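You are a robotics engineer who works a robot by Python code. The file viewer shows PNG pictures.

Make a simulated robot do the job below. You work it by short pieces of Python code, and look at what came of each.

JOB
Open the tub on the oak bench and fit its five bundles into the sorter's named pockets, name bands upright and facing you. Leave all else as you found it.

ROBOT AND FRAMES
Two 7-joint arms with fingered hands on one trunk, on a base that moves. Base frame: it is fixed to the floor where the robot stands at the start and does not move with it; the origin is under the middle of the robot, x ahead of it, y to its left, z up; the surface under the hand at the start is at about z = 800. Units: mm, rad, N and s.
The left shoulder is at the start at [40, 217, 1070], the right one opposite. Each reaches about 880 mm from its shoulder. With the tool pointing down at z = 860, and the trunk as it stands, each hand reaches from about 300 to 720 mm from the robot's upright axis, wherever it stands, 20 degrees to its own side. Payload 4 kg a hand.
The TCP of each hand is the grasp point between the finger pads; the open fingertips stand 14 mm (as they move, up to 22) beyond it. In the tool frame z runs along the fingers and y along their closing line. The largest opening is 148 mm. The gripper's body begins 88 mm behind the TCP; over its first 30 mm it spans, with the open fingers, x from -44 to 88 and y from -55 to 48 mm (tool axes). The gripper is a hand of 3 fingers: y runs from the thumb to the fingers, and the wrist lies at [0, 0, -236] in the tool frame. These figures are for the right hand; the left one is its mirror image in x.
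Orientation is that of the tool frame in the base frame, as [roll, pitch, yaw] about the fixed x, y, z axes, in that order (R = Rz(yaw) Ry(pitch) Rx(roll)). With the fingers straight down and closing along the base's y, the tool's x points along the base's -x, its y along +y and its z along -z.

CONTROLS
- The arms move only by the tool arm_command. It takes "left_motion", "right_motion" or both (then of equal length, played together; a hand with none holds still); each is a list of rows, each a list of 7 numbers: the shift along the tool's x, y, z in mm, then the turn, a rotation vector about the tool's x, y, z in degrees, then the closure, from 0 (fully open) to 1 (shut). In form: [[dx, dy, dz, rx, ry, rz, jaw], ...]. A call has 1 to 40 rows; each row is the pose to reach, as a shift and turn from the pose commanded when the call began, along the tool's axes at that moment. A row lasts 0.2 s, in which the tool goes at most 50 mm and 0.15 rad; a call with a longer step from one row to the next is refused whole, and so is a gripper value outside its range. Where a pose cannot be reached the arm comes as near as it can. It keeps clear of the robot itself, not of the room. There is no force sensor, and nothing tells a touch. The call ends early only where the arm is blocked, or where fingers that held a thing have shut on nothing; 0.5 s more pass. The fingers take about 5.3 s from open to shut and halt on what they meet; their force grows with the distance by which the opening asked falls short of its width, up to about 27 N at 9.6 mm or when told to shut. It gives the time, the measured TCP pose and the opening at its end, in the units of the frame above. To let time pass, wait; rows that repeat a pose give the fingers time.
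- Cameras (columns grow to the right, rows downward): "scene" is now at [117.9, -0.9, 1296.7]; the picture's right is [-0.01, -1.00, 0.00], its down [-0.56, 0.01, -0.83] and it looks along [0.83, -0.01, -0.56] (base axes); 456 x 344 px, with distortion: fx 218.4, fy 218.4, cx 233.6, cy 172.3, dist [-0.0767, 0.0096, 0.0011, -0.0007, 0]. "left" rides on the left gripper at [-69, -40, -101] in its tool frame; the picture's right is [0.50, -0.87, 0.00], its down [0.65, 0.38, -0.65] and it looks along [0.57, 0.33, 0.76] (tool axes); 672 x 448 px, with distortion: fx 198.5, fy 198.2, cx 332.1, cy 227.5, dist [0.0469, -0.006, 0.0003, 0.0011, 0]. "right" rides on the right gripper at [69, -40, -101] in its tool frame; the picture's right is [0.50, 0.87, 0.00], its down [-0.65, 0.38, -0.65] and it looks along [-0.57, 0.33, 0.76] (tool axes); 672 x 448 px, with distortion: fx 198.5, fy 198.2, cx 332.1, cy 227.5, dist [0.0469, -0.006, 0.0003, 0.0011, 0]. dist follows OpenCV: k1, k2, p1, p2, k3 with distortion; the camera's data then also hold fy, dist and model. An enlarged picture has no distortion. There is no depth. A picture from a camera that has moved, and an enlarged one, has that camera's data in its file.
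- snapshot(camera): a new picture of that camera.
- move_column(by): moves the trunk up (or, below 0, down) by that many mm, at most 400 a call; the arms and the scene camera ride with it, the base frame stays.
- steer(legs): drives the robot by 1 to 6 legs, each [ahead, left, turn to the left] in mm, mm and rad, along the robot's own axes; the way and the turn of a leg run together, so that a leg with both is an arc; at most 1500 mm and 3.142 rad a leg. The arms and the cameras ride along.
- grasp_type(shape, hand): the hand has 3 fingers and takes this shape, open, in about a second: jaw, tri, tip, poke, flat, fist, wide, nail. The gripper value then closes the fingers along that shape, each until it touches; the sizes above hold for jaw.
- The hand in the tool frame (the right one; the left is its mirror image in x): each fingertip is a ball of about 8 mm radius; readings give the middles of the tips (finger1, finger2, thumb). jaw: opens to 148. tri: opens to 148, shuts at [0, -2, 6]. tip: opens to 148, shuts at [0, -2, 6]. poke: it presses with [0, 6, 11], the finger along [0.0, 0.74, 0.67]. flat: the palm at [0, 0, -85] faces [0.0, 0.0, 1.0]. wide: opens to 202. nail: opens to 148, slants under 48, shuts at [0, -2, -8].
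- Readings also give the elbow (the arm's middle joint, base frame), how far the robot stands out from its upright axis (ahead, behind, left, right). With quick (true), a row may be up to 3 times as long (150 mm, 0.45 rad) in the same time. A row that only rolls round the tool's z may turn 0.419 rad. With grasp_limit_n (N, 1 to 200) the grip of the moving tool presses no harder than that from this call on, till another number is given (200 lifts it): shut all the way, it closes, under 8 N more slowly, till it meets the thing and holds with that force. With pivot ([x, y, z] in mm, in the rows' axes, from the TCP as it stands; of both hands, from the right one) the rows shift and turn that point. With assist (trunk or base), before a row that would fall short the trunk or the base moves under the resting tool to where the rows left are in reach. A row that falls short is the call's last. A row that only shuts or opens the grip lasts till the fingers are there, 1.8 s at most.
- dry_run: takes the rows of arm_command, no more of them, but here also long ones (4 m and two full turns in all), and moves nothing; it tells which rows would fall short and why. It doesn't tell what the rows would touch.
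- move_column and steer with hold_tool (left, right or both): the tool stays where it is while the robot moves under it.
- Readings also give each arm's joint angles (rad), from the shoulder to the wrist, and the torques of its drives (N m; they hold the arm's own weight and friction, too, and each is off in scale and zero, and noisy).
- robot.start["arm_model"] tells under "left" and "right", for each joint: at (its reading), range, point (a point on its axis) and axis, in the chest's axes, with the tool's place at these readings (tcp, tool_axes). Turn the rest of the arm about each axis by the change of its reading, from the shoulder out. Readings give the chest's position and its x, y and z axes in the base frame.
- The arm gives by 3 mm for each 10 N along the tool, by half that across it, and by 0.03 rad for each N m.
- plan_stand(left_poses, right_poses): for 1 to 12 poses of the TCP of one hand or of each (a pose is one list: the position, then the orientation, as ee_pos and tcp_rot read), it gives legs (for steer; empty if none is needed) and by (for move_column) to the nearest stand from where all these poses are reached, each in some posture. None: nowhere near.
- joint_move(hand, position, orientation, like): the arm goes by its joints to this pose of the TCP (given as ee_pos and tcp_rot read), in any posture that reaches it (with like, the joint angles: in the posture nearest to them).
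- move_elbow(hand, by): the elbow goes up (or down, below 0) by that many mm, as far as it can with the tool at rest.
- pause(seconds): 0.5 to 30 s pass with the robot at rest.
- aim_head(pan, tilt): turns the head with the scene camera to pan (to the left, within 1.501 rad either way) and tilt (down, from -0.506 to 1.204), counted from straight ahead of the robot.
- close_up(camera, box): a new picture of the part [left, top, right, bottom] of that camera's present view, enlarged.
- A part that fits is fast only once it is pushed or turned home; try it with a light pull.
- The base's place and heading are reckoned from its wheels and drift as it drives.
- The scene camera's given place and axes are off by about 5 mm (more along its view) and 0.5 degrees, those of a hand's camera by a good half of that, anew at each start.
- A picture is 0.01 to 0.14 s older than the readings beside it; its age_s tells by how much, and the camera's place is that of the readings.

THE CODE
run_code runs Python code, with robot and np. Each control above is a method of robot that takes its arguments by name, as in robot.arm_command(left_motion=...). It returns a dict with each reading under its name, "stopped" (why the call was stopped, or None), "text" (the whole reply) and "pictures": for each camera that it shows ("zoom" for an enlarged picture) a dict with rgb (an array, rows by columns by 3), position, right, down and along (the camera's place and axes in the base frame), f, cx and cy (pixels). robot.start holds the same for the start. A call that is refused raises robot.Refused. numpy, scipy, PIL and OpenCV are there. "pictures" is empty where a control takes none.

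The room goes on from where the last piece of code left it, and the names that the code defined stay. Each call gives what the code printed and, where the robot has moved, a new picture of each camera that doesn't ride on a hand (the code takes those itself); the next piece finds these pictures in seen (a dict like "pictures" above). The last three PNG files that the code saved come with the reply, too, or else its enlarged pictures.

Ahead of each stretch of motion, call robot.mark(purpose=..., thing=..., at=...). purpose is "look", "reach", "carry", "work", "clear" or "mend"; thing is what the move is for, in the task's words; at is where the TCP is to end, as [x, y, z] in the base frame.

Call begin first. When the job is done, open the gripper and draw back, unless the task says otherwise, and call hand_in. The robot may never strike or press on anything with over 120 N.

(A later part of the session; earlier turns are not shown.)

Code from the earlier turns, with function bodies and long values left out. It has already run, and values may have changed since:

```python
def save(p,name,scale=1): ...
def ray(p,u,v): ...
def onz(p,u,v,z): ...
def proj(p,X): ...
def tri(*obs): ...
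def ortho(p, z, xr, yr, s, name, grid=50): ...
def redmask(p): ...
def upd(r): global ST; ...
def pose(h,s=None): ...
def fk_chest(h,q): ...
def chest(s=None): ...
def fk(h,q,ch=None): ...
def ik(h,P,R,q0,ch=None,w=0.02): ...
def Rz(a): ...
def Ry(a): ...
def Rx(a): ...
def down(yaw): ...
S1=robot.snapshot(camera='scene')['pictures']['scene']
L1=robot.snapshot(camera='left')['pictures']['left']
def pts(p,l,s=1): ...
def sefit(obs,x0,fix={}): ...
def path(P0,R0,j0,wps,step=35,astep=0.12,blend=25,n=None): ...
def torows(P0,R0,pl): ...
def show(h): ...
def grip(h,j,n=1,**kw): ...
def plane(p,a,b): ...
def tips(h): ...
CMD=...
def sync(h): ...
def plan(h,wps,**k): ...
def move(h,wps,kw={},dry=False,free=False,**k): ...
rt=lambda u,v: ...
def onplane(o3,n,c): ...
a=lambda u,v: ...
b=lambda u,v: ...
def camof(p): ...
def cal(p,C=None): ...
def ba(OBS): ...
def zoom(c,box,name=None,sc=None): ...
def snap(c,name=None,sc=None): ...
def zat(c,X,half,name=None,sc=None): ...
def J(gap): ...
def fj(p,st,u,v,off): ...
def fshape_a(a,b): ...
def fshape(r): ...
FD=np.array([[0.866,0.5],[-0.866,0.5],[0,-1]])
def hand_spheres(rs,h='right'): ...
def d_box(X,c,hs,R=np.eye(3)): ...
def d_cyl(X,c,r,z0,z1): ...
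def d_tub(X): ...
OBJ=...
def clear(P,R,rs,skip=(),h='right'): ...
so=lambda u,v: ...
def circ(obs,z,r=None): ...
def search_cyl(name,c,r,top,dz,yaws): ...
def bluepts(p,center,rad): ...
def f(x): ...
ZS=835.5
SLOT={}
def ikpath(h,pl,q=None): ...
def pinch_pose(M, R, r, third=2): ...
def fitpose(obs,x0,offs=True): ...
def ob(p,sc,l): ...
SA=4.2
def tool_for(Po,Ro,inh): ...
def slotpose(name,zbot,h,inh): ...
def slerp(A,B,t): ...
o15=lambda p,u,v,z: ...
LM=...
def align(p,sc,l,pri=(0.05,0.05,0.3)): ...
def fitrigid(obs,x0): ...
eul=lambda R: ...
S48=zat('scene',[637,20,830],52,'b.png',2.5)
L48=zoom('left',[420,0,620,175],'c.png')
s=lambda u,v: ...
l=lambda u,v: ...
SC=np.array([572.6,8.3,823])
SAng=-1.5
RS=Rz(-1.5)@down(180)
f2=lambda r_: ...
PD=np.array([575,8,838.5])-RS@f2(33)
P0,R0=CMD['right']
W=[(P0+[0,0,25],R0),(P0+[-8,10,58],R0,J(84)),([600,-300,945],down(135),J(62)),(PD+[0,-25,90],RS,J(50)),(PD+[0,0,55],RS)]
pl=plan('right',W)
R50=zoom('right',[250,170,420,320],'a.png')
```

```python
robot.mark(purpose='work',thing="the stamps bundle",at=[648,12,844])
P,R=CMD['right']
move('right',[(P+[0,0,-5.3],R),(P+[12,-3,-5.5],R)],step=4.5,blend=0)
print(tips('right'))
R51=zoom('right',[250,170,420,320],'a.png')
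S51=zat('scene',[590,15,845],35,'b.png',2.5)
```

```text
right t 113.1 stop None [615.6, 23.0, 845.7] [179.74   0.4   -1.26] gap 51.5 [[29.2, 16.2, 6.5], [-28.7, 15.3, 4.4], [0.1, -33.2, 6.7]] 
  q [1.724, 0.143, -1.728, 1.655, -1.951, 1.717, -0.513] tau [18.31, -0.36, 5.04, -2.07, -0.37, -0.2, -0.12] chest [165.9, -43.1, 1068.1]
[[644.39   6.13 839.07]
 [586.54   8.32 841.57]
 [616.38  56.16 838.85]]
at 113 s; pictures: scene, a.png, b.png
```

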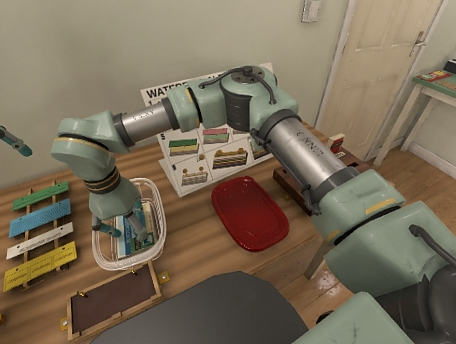

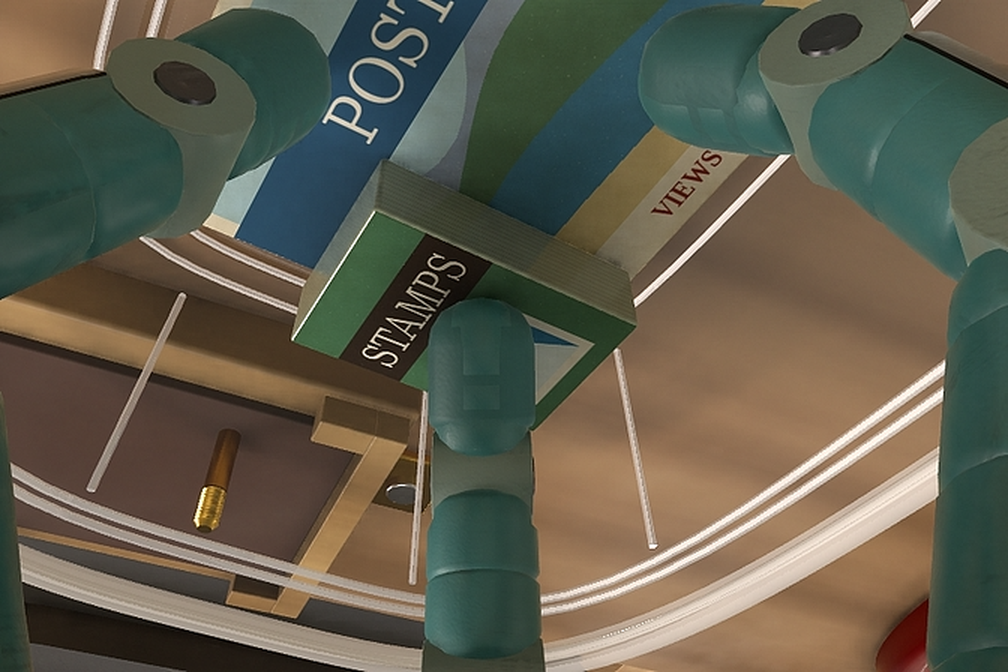

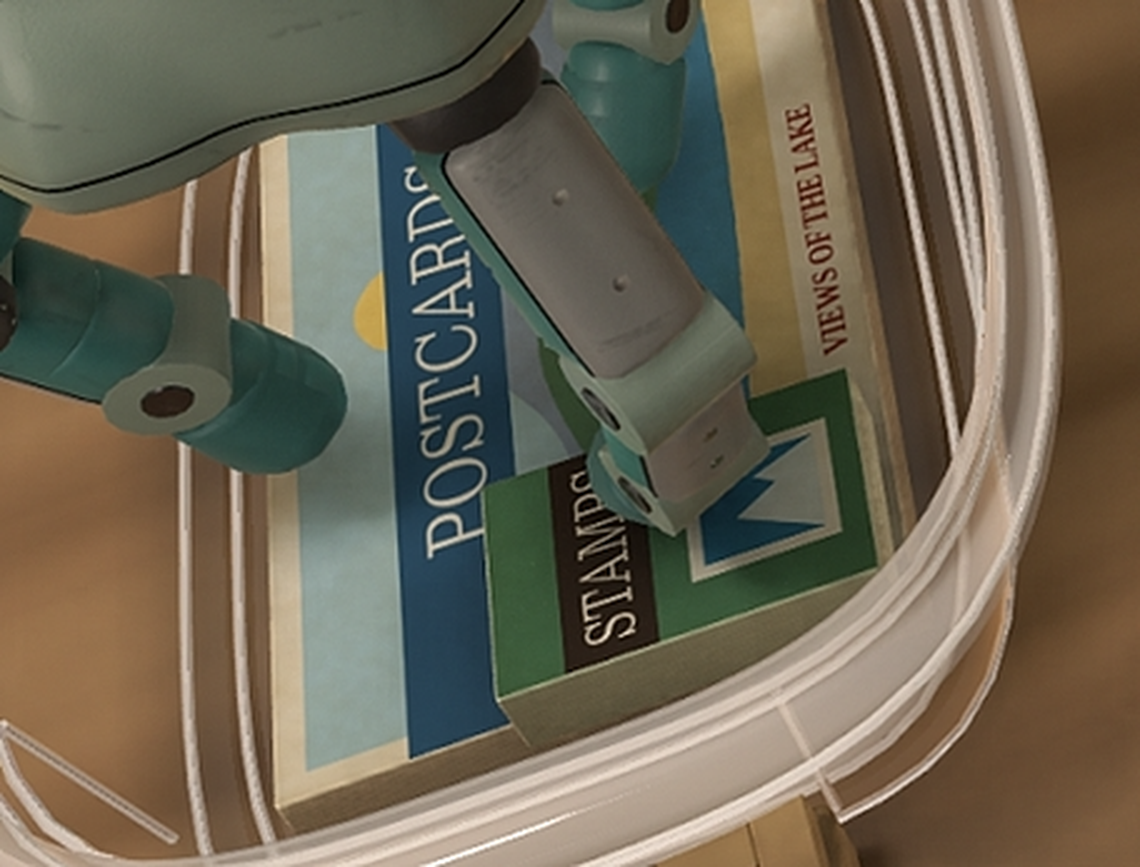

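```python
print([o15(R50,u,v,830.6) for u,v in [(403,174),(660,294),(318,311)]],[o15(R51,u,v,830.6) for u,v in [(376,207),(636,326),(291,341)]])
P,R=CMD['right']
move('right',[(P+[10,-3,0.3],R)],step=4)
print(tips('right'))
R52=zoom('right',[250,170,420,320],'a.png')
S52=zat('scene',[590,15,845],35,'b.png',2.5)
```

```text
[array([592.16,  33.26, 830.6 ]), array([590.4, -19.1, 830.6]), array([556.58,  33.97, 830.6 ])] [array([595.57,  31.3 , 830.6 ]), array([593.18, -21.68, 830.6 ]), array([558.9 ,  32.37, 830.6 ])]
right t 114.7 stop None [626.7, 18.6, 846.0] [179.68   0.23  -1.38] gap 50.8 [[29.2, 16.2, 6.5], [-27.9, 16.8, 6.4], [0.1, -33.2, 6.7]] 
  q [1.728, 0.148, -1.735, 1.621, -1.946, 1.714, -0.55] tau [19.57, 0.76, 6.51, -1.59, -0.07, -0.07, 0.01] chest [166.4, -43.0, 1068.1]
[[655.48   1.67 839.47]
 [598.38   2.44 839.81]
 [627.57  51.75 839.11]]
at 115 s; pictures: scene, a.png, b.png
```

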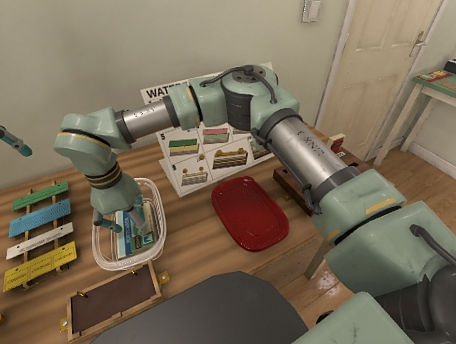

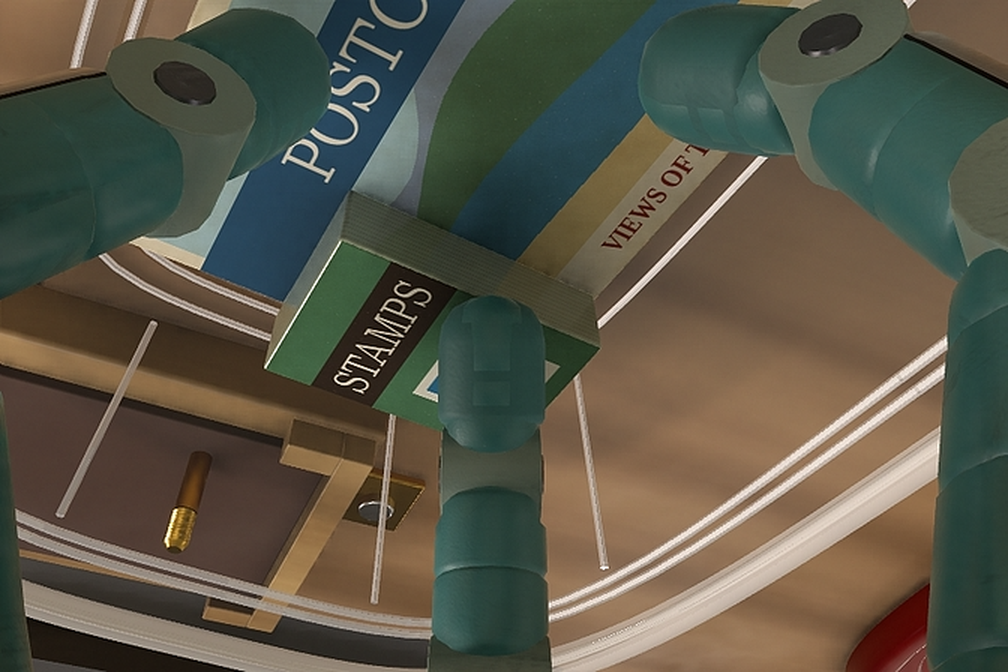

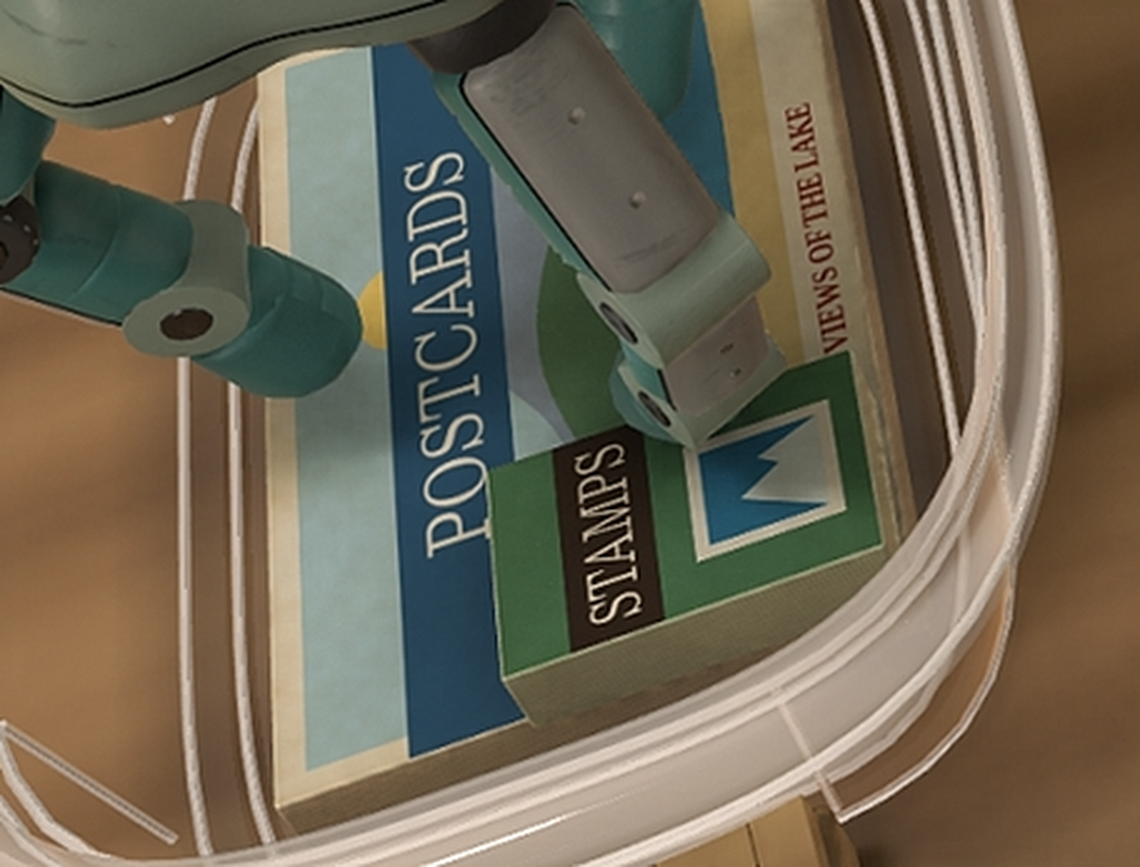

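```python
c3=np.array([o15(R52,u,v,830.6) for u,v in [(342,239),(600,347),(264,368)]]);print(c3)
SC=np.r_[((c3[1]+c3[2])/2)[:2],823];print(SC)
RS2=Ry(6)@RS
PH=np.array([SC[0]-18-9.3,SC[1]+7,834.5])-RS2@f2(33)
P0,R0=CMD['right']
W=[(P0+[-4,1,5],R0),(PH+[3,0,11],RS2),(PH,RS2)]
pl=plan('right',W,step=10,blend=4)
for p,r_,j in pl: print(p+r_@f2(33),clear(p,r_,[33]*3,skip=('sorter','tick','milk','cards')))
```

```text
[[599.6   30.9  830.6 ]
 [598.31 -21.31 830.6 ]
 [562.71  31.65 830.6 ]]
[580.51   5.17 823.  ]
[594.84   2.54 840.93] {'tub': 14.8, 'stamps': 2.2, 'post': 17.6}
[589.15   3.96 843.51] {'tub': 14.5, 'stamps': 4.8, 'post': 19.6}
[580.64   6.07 844.03] {'tub': 12.5, 'stamps': 5.3, 'post': 18.7}
[572.15   8.19 844.54] {'tub': 10.5, 'stamps': 5.8, 'post': 17.9}
[563.67  10.31 845.05] {'tub': 8.3, 'stamps': 6.3, 'post': 17.0}
[556.22  12.08 844.11] {'tub': 5.9, 'stamps': 6.9, 'post': 14.9}
[554.12  12.17 837.84] {'tub': 2.8, 'stamps': 3.1, 'post': 8.6}
[553.21  12.17 834.5 ] {'tub': 1.2, 'stamps': 2.2, 'post': 5.2}
at 115 s; pictures: none, as the robot has not moved
```

```python
robot.mark(purpose='mend',thing="the stamps bundle",at=list(map(float,PH+[32,-6,0])))
PH2=np.array([SC[0]-18-9.3+32,SC[1]+7-6,830.5])-RS@f2(33)
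W2=W+[(PH+[7,-1,-0.5],RS2),(PH2,RS)]
move('right',W2,step=8,blend=3)
print(tips('right'))
R53=zoom('right',[230,130,440,300],'a.png')
S53=zat('scene',[610,10,840],35,'b.png',2.5)
```

```text
right t 117.9 stop None [614.2, 23.0, 836.9] [179.85   0.4   -1.32] gap 50.9 [[29.2, 16.2, 6.5], [-28.7, 16.0, 6.0], [0.1, -33.2, 6.7]] 
  q [1.712, 0.14, -1.738, 1.658, -1.957, 1.696, -0.496] tau [20.27, -0.49, 6.87, -1.67, 0.02, -0.08, -0.01] chest [165.9, -42.4, 1068.4]
[[642.97   6.12 830.24]
 [585.1    7.65 831.14]
 [615.02  56.17 830.11]]
at 118 s; pictures: scene, a.png, b.png
```

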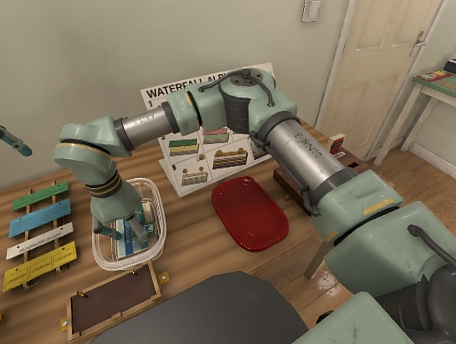

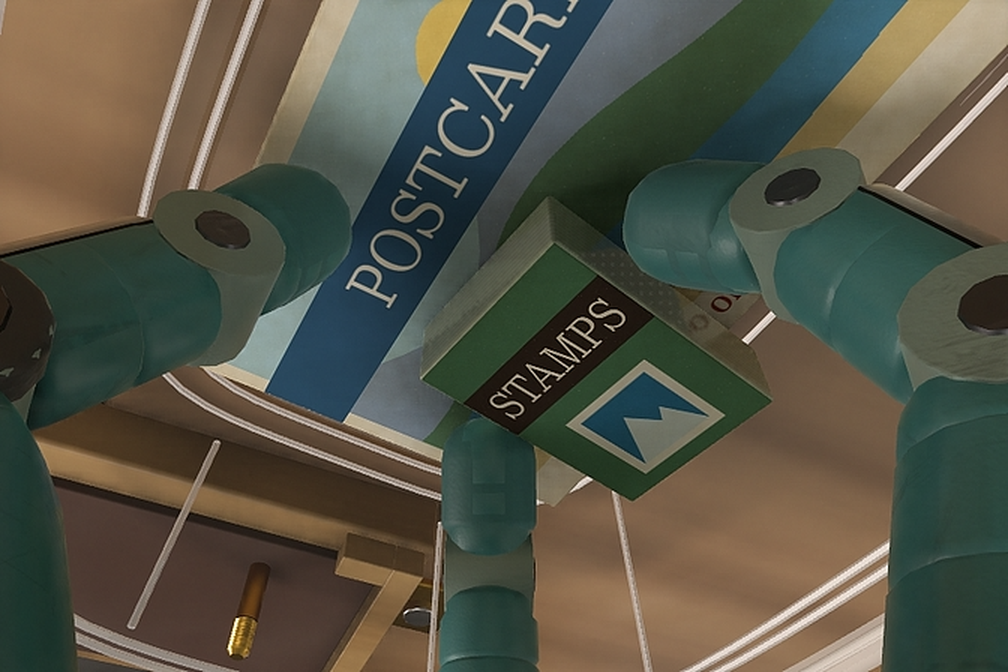

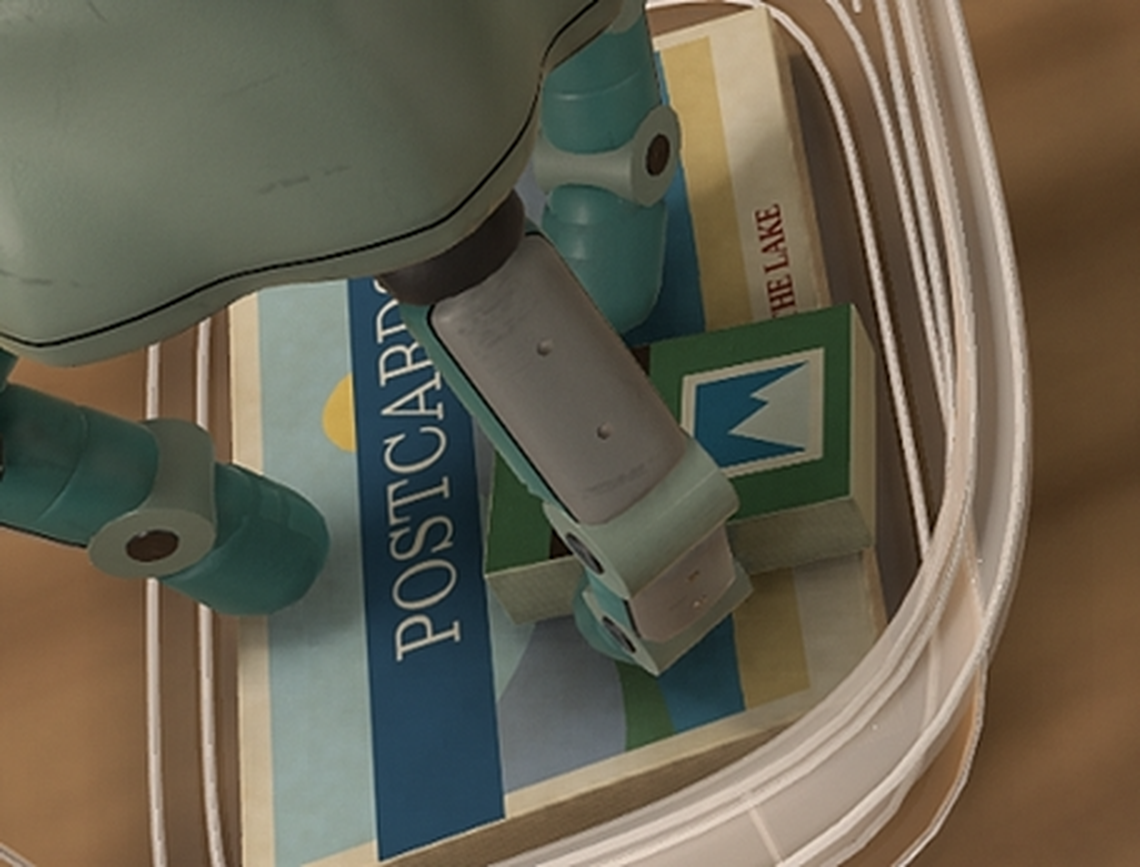

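```python
r=lambda u,v:(R53,(u+.5)/1.5-.5,(v+.5)/1.5-.5);s=lambda u,v:(S53,(u+.5)/2.5-.5,(v+.5)/2.5-.5)
print(tri(r(419,378),s(485,573)),tri(r(633,501),s(851,496)),tri(r(772,400),s(853,303)))
c4=np.array([onz(*r(*uv),830.6) for uv in [(419,378),(554,240),(772,400),(633,501)]]);print(c4)
SC=np.r_[c4.mean(0)[:2],823];up=(c4[0]+c4[1]-c4[2]-c4[3])/2;SAng=np.degrees(np.arctan2(up[1],up[0]))-90;print(SC,SAng,np.linalg.norm(up),np.linalg.norm(c4[0]-c4[1]))
print('bottom',[onz(*r(549,194),z) for z in (814,815,816,817)])
for yp in (13,15,17):
    R=Rz(SAng)@down(180);M=SC+Rz(SAng)@[0,yp,826.3-823];P=pinch_pose(M,R,28);print(yp,P,clear(P,R,[33]*3,skip=('sorter','tick','milk','cards')))
```

```text
(array([596.86,  27.48, 831.38]), [0.7, 0.7]) (array([587.86, -24.08, 831.3 ]), [0.9, 0.9]) (array([622.51, -30.02, 831.34]), [0.6, 0.6])
[[596.43  26.63 830.6 ]
 [631.57  20.4  830.6 ]
 [622.3  -31.29 830.6 ]
 [587.46 -25.53 830.6 ]]
[609.44  -2.45 823.  ] -9.958319697070309 52.72149999294591 35.684289509800124
bottom [array([630.75,  19.81, 814.  ]), array([631.18,  20.13, 815.  ]), array([631.6 ,  20.45, 816.  ]), array([632.02,  20.77, 817.  ])]
13 [614.11  24.14 832.3 ] {'tub': 3.7, 'stamps': 2.6, 'post': 3.0}
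15 [614.45  26.11 832.3 ] {'tub': 1.9, 'stamps': 2.6, 'post': 3.0}
17 [614.8   28.08 832.3 ] {'tub': 0.2, 'stamps': 2.6, 'post': 3.0}
at 118 s; pictures: none, as the robot has not moved
```

```python
R=Rz(SAng)@down(180);M=SC+[0.3,0.4,0]+Rz(SAng)@[0,14,826.5-823];P=pinch_pose(M,R,28)
robot.mark(purpose='reach',thing="the stamps bundle",at=list(map(float,P)))
move('right',[(P,R,J(48))],free=True,astep=0.06)
print(tips('right'))
grip('right',J(29),grasp_limit_n=8)
print(tips('right'))
R54=zoom('right',[230,130,440,300],'a.png')
S54=zat('scene',[610,10,840],35,'b.png',2.5)
```

```text
right t 119.2 stop None [615.0, 24.7, 831.6] [-179.68   -0.23   -9.91] gap 47.2 [[28.1, 15.8, 5.4], [-26.0, 15.1, 5.1], [0.2, -31.7, 6.3]] 
  q [1.695, 0.14, -1.73, 1.665, -1.988, 1.698, -0.332] tau [18.81, 0.68, 6.93, -1.32, -0.02, -0.15, 0.0] chest [165.9, -42.4, 1068.4]
[[639.99   4.33 826.22]
 [586.81  14.33 826.31]
 [620.68  55.92 825.48]]
right t 124.4 stop None [614.9, 24.6, 831.4] [-179.68   -0.23   -9.91] gap 35.9 [[23.2, 9.0, 4.6], [-24.0, 10.2, 4.8], [-0.7, -17.8, 2.5]] 
  q [1.693, 0.14, -1.728, 1.665, -1.988, 1.698, -0.332] tau [19.85, 0.02, 6.57, -1.75, 0.09, -0.04, -0.03] chest [165.9, -42.3, 1068.4]
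[[636.23  11.76 826.84]
 [589.53  18.71 826.45]
 [617.29  42.27 829.  ]]
at 125 s; pictures: scene, a.png, b.png
```

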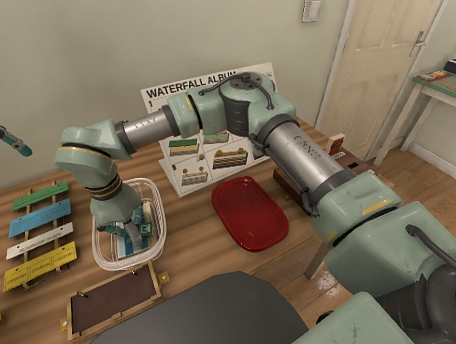

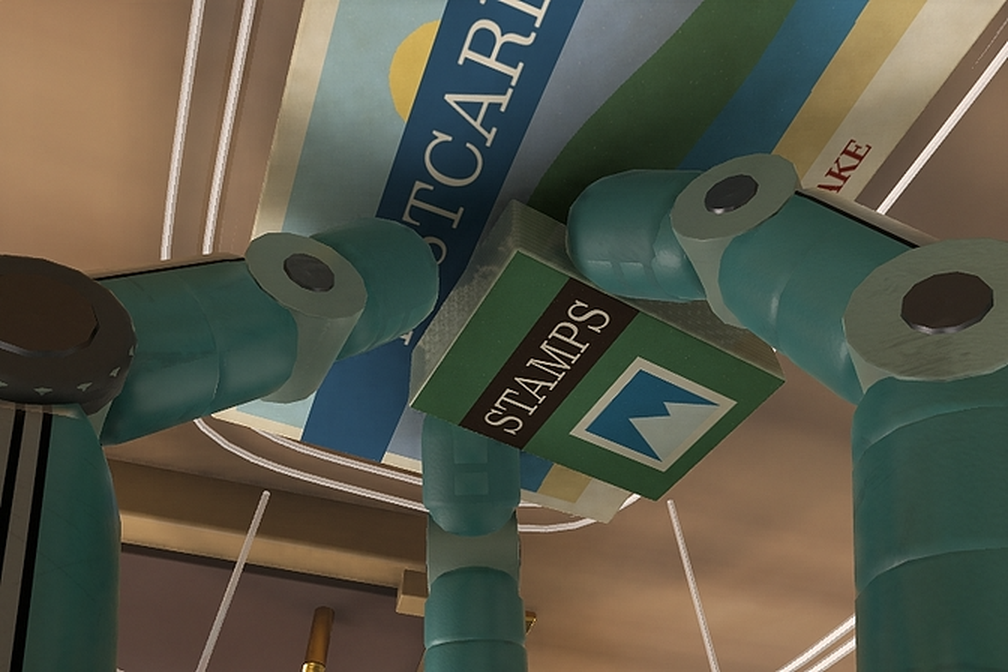

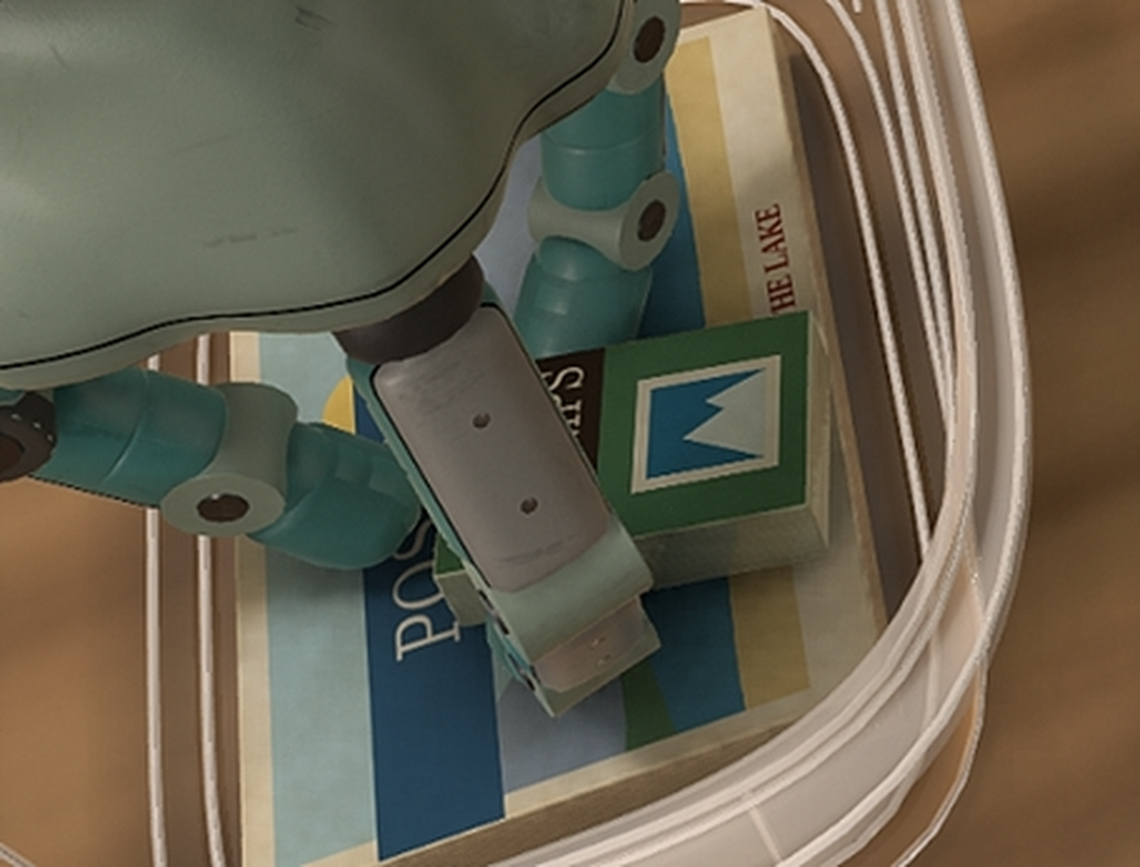

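```python
robot.mark(purpose='carry',thing="the stamps bundle",at=[565,-635,872])
P,R=CMD['right']
move('right',[(P+[0,-1,12],R),(P+[0,-8,80],R)],step=16,blend=5)
print(tips('right'))
R55=zoom('right',[290,160,430,275],'a.png')
S55=zat('scene',[610,0,905],25,'b.png',2.5)
L55=zat('left',[610,0,905],50,'c.png')
```

```text
right t 127.3 stop None [614.1, 17.1, 912.7] [-179.68   -0.17   -9.91] gap 35.9 [[23.2, 9.0, 4.6], [-24.0, 10.2, 4.8], [-0.7, -17.8, 2.5]] 
  q [1.843, 0.166, -1.67, 1.656, -1.878, 1.799, -0.419] tau [19.73, 0.13, 6.69, -2.49, 0.18, 0.12, -0.07] chest [165.9, -42.4, 1068.4]
[[635.42   4.26 908.12]
 [588.72  11.21 907.77]
 [616.48  34.77 910.3 ]]
at 129 s; pictures: scene, a.png, b.png, c.png
```

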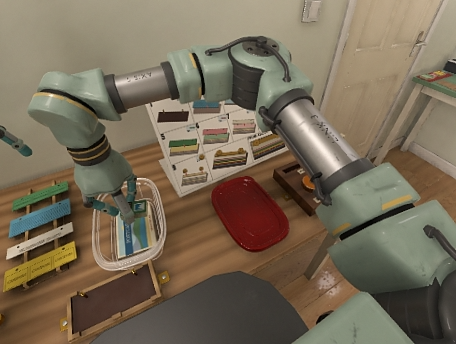

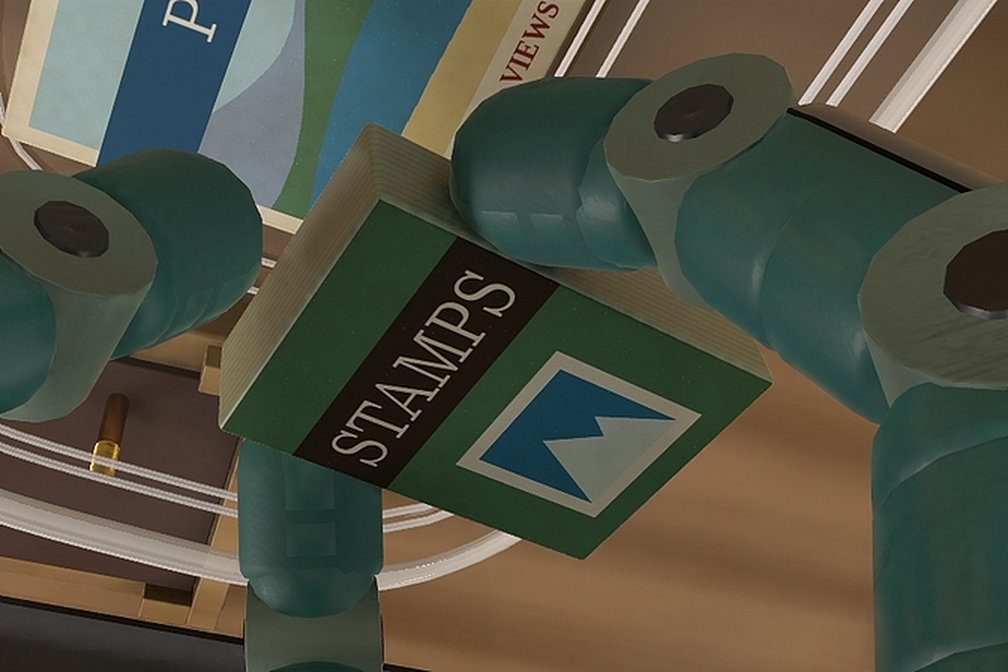

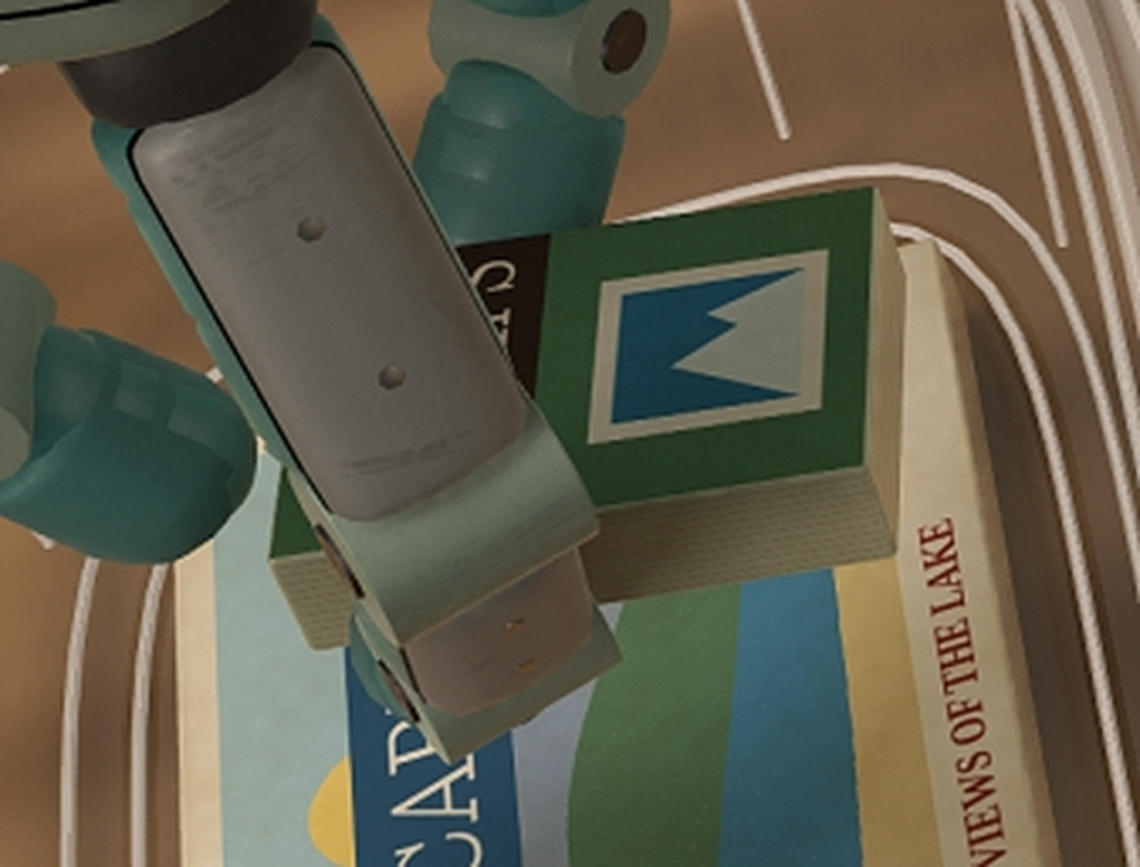

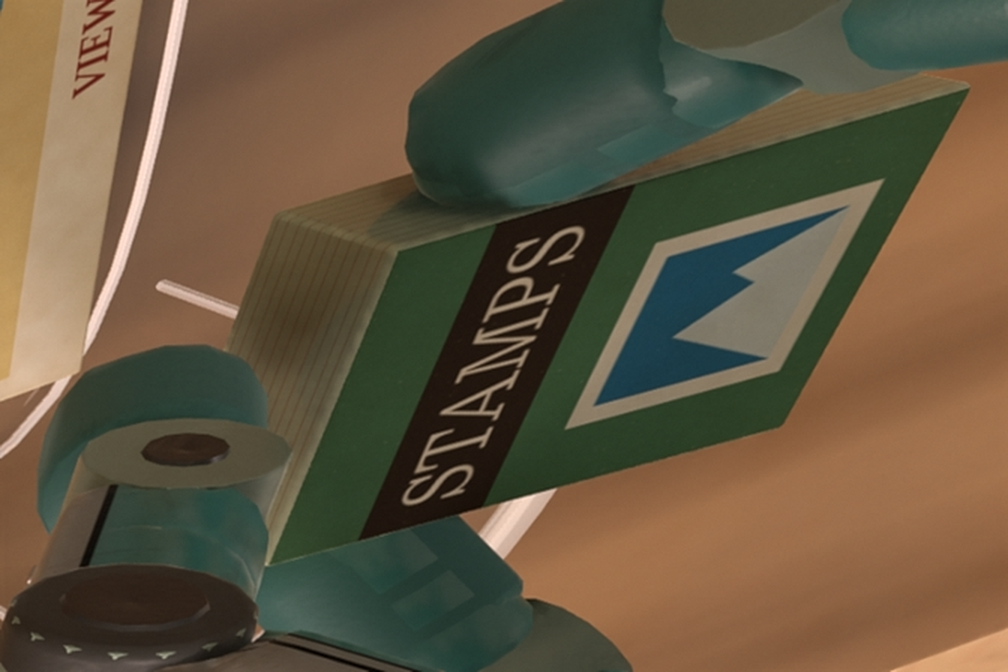

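```python
w,hh,t=17.9,52.6,7.5
TLf,TRf,BLf,BRf,TLb,TRb,BLb,BRb=[(-t,w,0),(-t,-w,0),(-t,w,-hh),(-t,-w,-hh),(t,w,0),(t,-w,0),(t,w,-hh),(t,-w,-hh)]
obs=ob(R55,1.5,[(219,429,TLf),(380,197,TRf),(773,381,BRf),(584,561,BLf),(370,122,TRb)])\
 +ob(S55,2.5,[(269,559,TLf),(863,466,BLf),(874,186,BRf),(895,553,BLb),(310,650,TLb)])\
 +ob(L55,1.5,[(397,250,TRf),(970,88,BRf),(781,427,BLf),(270,565,TLf),(274,213,TRb)])
Po,Ro=fitpose(obs,([614,20,905],Rz(-10)@np.array([[0,-1,0],[0,0,1],[-1,0,0.]])));print(Po,Ro)
sync('right');P,R=CMD['right'];INH=(R.T@(Po-P),R.T@Ro);print(INH,(tips('right')-Po)@Ro)
OBJ.pop('stamps')
for zb in (848,820,814.5):
    Pf,Rf=slotpose('stamps',zb,hh,INH);print(Pf,Rf[:,2],clear(Pf,Rf,[26,26,18]),clear(Pf,Rf,[36]*3)['sorter'],'palm',Pf+Rf@[0,48,-90],'wrist',Pf+Rf@[0,0,-236])
Pf,Rf=slotpose('stamps',850,hh,INH);Pe,_=slotpose('stamps',818,hh,INH)
W=[([585,-150,945],slerp(R,Rf,0.12)),([570,-440,965],slerp(R,Rf,0.6)),(Pf+[-5,10,30],Rf),(Pf,Rf)]
pl=move('right',W+[(Pe,Rf)],dry=True);print(ikpath('right',pl))
for p,r_,j in pl: print(p,r_[:,2],p-236*r_[:,2],min(clear(p,r_,[26]*3).values()))
```

```text
rms 0.2754005730063498 offs [ 0.79  2.14 -0.07 -2.03  0.15 -2.71] [0.3  0.07 0.06 0.32 0.17 0.17 0.14 0.35 0.41 0.31 0.11 0.3  0.2  0.32
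 0.14]
[615.53  21.63 906.4 ] [[ 0.02 -0.99  0.17]
 [ 0.07  0.17  0.98]
 [-1.   -0.01  0.07]]
(array([ 0.61, -4.68,  6.33]), array([[ 0.  , -1.  , -0.  ],
       [-0.06,  0.  , -1.  ],
       [ 1.  ,  0.  , -0.06]])) [[ -2.51 -22.57 -13.58]
 [ -2.53  24.63 -14.71]
 [ -3.01   1.28  13.34]]
[ 561.88 -634.99  896.33] [ 1.    0.08 -0.06] {'tub': 59.0, 'post': 565.7, 'sorter': 25.5, 'tick': 106.5, 'milk': 29.5, 'cards': 67.7} 23.2 palm [ 469.33 -642.01  854.03] wrist [ 327.03 -653.03  911.04]
[ 561.88 -634.99  868.33] [ 1.    0.08 -0.06] {'tub': 31.0, 'post': 563.6, 'sorter': -2.4, 'tick': 104.4, 'milk': 20.1, 'cards': 65.7} -4.8 palm [ 469.33 -642.01  826.03] wrist [ 327.03 -653.03  883.04]
[ 561.88 -634.99  862.83] [ 1.    0.08 -0.06] {'tub': 25.5, 'post': 563.4, 'sorter': -7.9, 'tick': 104.4, 'milk': 20.1, 'cards': 65.7} -10.3 palm [ 469.33 -642.01  820.53] wrist [ 327.03 -653.03  877.54]
24 every row is in reach
right fingertips at the last pose, as now bent (base frame): [[566.0, -658.0, 858.0], [563.0, -611.0, 857.0], [564.0, -635.0, 885.0]]
(array([ 2.53,  2.48, -2.18,  1.79, -1.33,  0.71, -1.24]), array([0.01, 0.  , 0.05]), array([  92.23, -509.38,  835.32]))
[611.84   4.13 915.21] [ 0.02  0.01 -1.  ] [ 608.3     0.6  1151.15] 47.1
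[607.32 -21.82 920.22] [ 0.04  0.03 -1.  ] [ 598.48  -29.96 1155.92] 38.1
[601.67 -54.25 926.49] [ 0.07  0.06 -1.  ] [ 586.09  -67.99 1161.58] 40.6
[596.03 -86.69 932.76] [ 0.1   0.08 -0.99] [ 573.59 -105.85 1166.91] 51.5
[ 590.38 -119.12  939.03] [ 0.12  0.1  -0.99] [ 560.99 -143.51 1171.92] 66.8
[ 585.41 -151.72  944.61] [ 0.16  0.13 -0.98] [ 547.3  -182.3  1175.49] 91.3
[ 583.19 -184.99  947.41] [ 0.23  0.17 -0.96] [ 529.33 -225.71 1173.55] 119.4
[ 581.46 -218.38  949.72] [ 0.3   0.21 -0.93] [ 510.43 -268.74 1169.06] 125.8
[ 579.74 -251.77  952.02] [ 0.37  0.25 -0.89] [ 491.5  -310.33 1162.92] 126.7
[ 578.01 -285.16  954.32] [ 0.45  0.28 -0.85] [ 472.74 -350.37 1155.22] 127.8
[ 576.28 -318.54  956.62] [ 0.52  0.3  -0.8 ] [ 454.34 -388.8  1146.08] 120.5
[ 574.56 -351.93  958.93] [ 0.58  0.31 -0.75] [ 436.5  -425.55 1135.61] 110.8
[ 572.83 -385.32  961.23] [ 0.65  0.32 -0.69] [ 419.37 -460.6  1123.96] 98.4
[ 571.1  -418.67  963.48] [ 0.71  0.32 -0.63] [ 403.14 -493.87 1111.23] 89.0
[ 569.28 -449.89  962.74] [ 0.77  0.31 -0.56] [ 387.44 -523.2  1094.11] 84.2
[ 567.31 -477.89  957.49] [ 0.83  0.29 -0.48] [ 372.31 -547.25 1070.9 ] 77.7
[ 565.34 -505.7   951.98] [ 0.88  0.27 -0.4 ] [ 358.76 -569.13 1046.82] 71.7
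[ 563.37 -533.5   946.46] [ 0.92  0.24 -0.32] [ 346.96 -589.13 1022.42] 70.6
[ 561.4  -561.31  940.95] [ 0.95  0.2  -0.24] [ 337.06 -607.34  997.96] 60.0
[ 559.42 -589.12  935.44] [ 0.98  0.15 -0.16] [ 329.15 -623.89  973.68] 54.2
[ 557.79 -616.12  928.71] [ 0.99  0.1  -0.09] [ 323.79 -638.74  949.47] 50.3
[ 560.32 -631.75  905.8 ] [ 1.    0.08 -0.06] [ 325.48 -649.84  920.58] 34.8
[ 561.82 -634.87  879.71] [ 1.    0.08 -0.06] [ 326.97 -652.91  894.42] 9.0
[ 561.88 -634.99  866.33] [ 1.    0.08 -0.06] [ 327.03 -653.03  881.04] -4.4
at 131 s; pictures: scene
```

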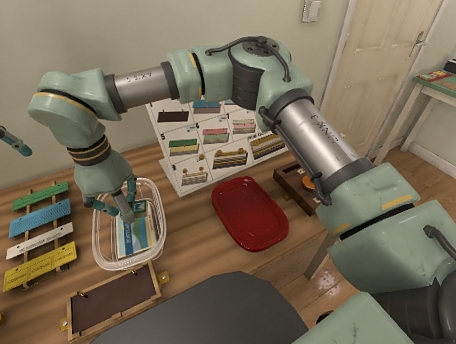

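```python
move('right',W,free=True)
R56=snap('right','c.png')
R57=zoom('right',[300,160,470,300],'a.png')
S57=zat('scene',[568,-635,865],26,'b.png',2.5)
```

```text
right t 138.4 stop None [561.5, -634.8, 900.3] [-93.85   0.11 -85.54] gap 35.9 [[23.2, 9.0, 4.6], [-24.0, 10.2, 4.8], [-0.7, -17.8, 2.5]] 
  q [2.414, 2.412, -2.126, 1.864, -1.272, 0.614, -1.129] tau [-2.26, -12.82, 6.64, 2.45, 0.35, -0.44, -0.02] chest [163.2, -45.1, 1069.5]
at 140 s; pictures: scene, c.png, a.png, b.png
```

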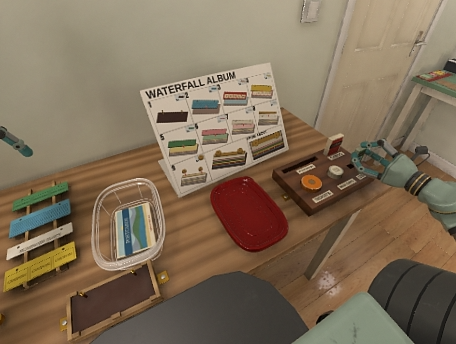

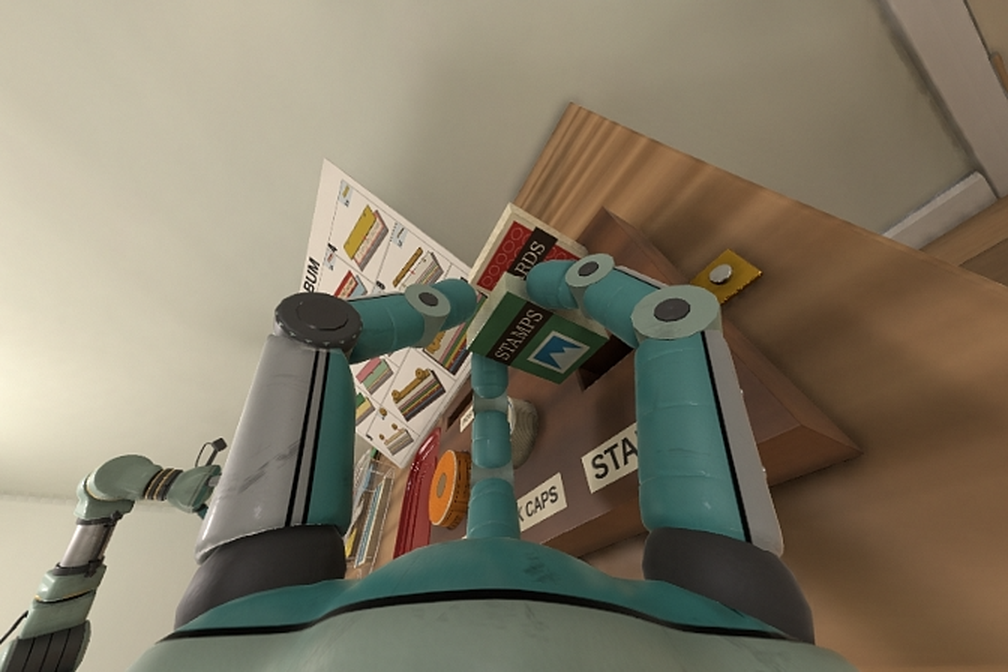

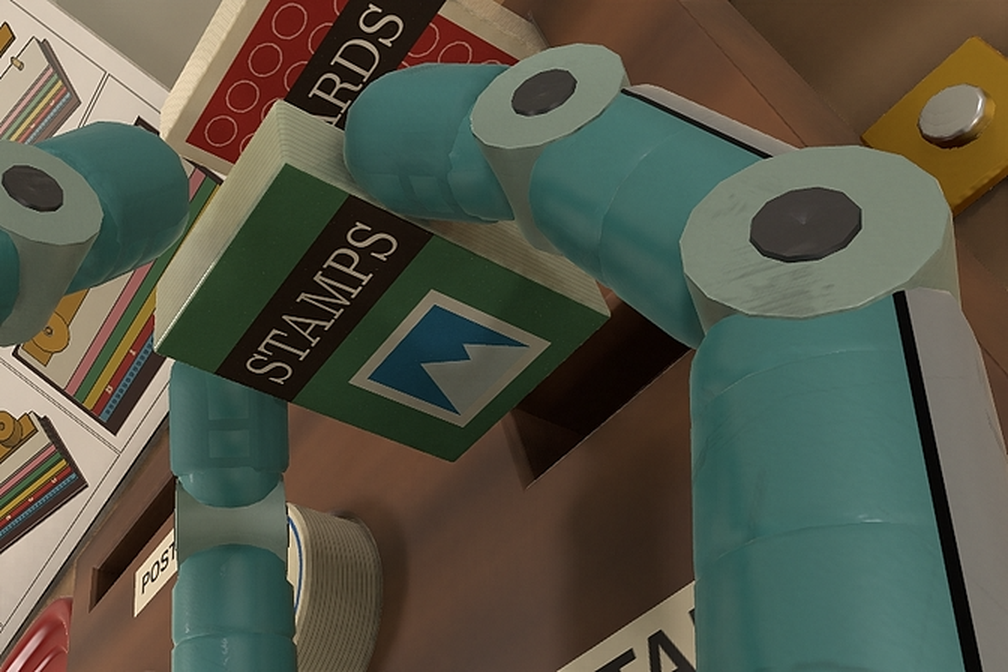

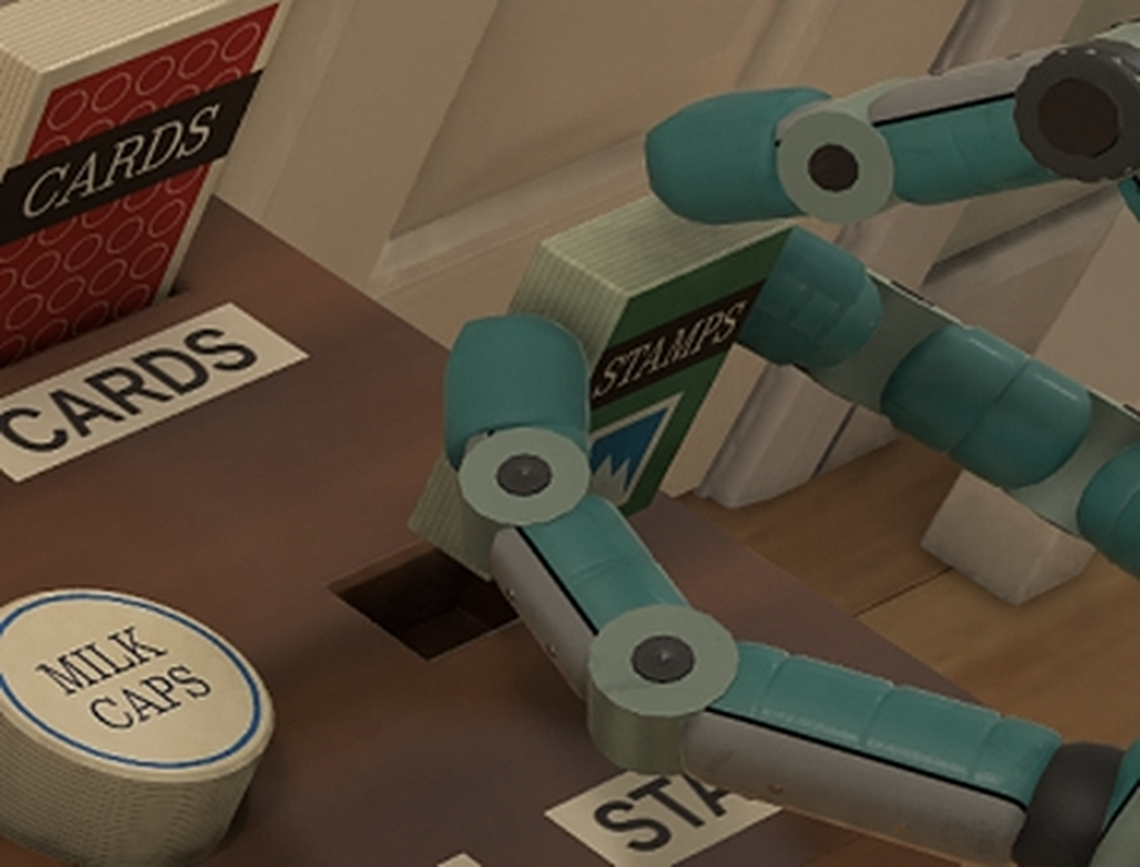

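```python
Ra=align(R57,1.5,[(526,489,'ssFL'),(500,415,'ssBL')],pri=(.3,.3,.3))
Rb_=align(R56,1.5,[(581,458,'sTL'),(591,494,'sBL'),(560,474,'mTR'),(567,507,'mBR')])
Sa=align(S57,2.5,[(230,302,'cTR'),(309,355,'cBR'),(17,482,'cBL'),(545,815,'sTL'),(428,661,'ssFL')])
obs=ob(Ra,1.5,[(153,351,TLf),(286,162,TRf),(611,315,BRf),(454,463,BLf),(278,98,TRb)])\
 +ob(Sa,2.5,[(542,242,TLb),(628,297,TLf),(795,225,TRf),(408,527,BLb),(492,582,BLf),(648,507,BRf)])
Po,Ro=fitrigid(obs,([568,-635,902],Rz(4)));print(Po,eul(Ro),'foot',Po+Ro@[0,0,-hh],SLOT['stamps'])
P,R=pose('right');print('pred',P+R@INH[0],eul(R@INH[1]))
```

```text
shift [-1.67  0.22  0.38] [1.32, 1.2]
shift [-2.48 -0.22  0.19] [0.25, 0.23, 0.46, 0.09]
shift [-1.96 -0.23  0.29] [0.11, 0.09, 0.29, 0.33, 0.62]
res [1.17 0.5  0.69 0.92 0.6  0.69 0.51 1.07 0.69 0.38 0.8 ]
[ 565.45 -634.15  905.05] [-0.08  0.77  4.97] foot [ 564.76 -634.28  852.45] [ 568.52 -635.1   834.  ]
pred [ 568.16 -634.9   904.54] [0.01 0.28 4.27]
at 140 s; pictures: none, as the robot has not moved
```

```python
Ra=dict(R57);Ra['position']=Rb_['position']
print(o15(Ra,526,489,ZS),LM['ssFL'])
obs=ob(Ra,1.5,[(153,351,TLf),(286,162,TRf),(611,315,BRf),(454,463,BLf),(278,98,TRb)])\
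 +ob(Sa,2.5,[(542,242,TLb),(628,297,TLf),(795,225,TRf),(408,527,BLb),(492,582,BLf),(648,507,BRf)])
Po,Ro=fitrigid(obs,([568,-635,902],Rz(4)));print(Po,eul(Ro),'foot',Po+Ro@[0,0,-hh],SLOT['stamps'])
foot=Po+Ro@[0,0,-hh]
sync('right');P,R=CMD['right']
d=np.r_[SLOT['stamps'][:2]-foot[:2],838.5-foot[2]];print(d)
move('right',[(P+d,R)],step=6)
R58=zoom('right',[340,200,450,290],'a.png')
S58=zat('scene',[568,-635,850],20,'b.png',2.5)
```

```text
[ 557.47 -615.88  835.5 ] [ 556.93 -615.25  835.5 ]
res [0.84 0.33 0.3  0.5  0.44 0.54 0.36 0.81 0.48 0.2  0.58]
[ 565.33 -634.21  904.8 ] [-0.07  0.8   4.81] foot [ 564.6  -634.33  852.21] [ 568.52 -635.1   834.  ]
[  3.91  -0.77 -13.71]
right t 143.0 stop None [565.2, -634.6, 886.9] [-93.74   0.   -85.54] gap 35.9 [[23.2, 9.0, 4.6], [-24.0, 10.2, 4.8], [-0.7, -17.8, 2.5]] 
  q [2.447, 2.423, -2.159, 1.836, -1.262, 0.623, -1.178] tau [-1.21, -12.79, 6.37, 2.49, 0.53, -0.25, -0.08] chest [163.2, -45.1, 1069.4]
at 144 s; pictures: scene, a.png, b.png
```

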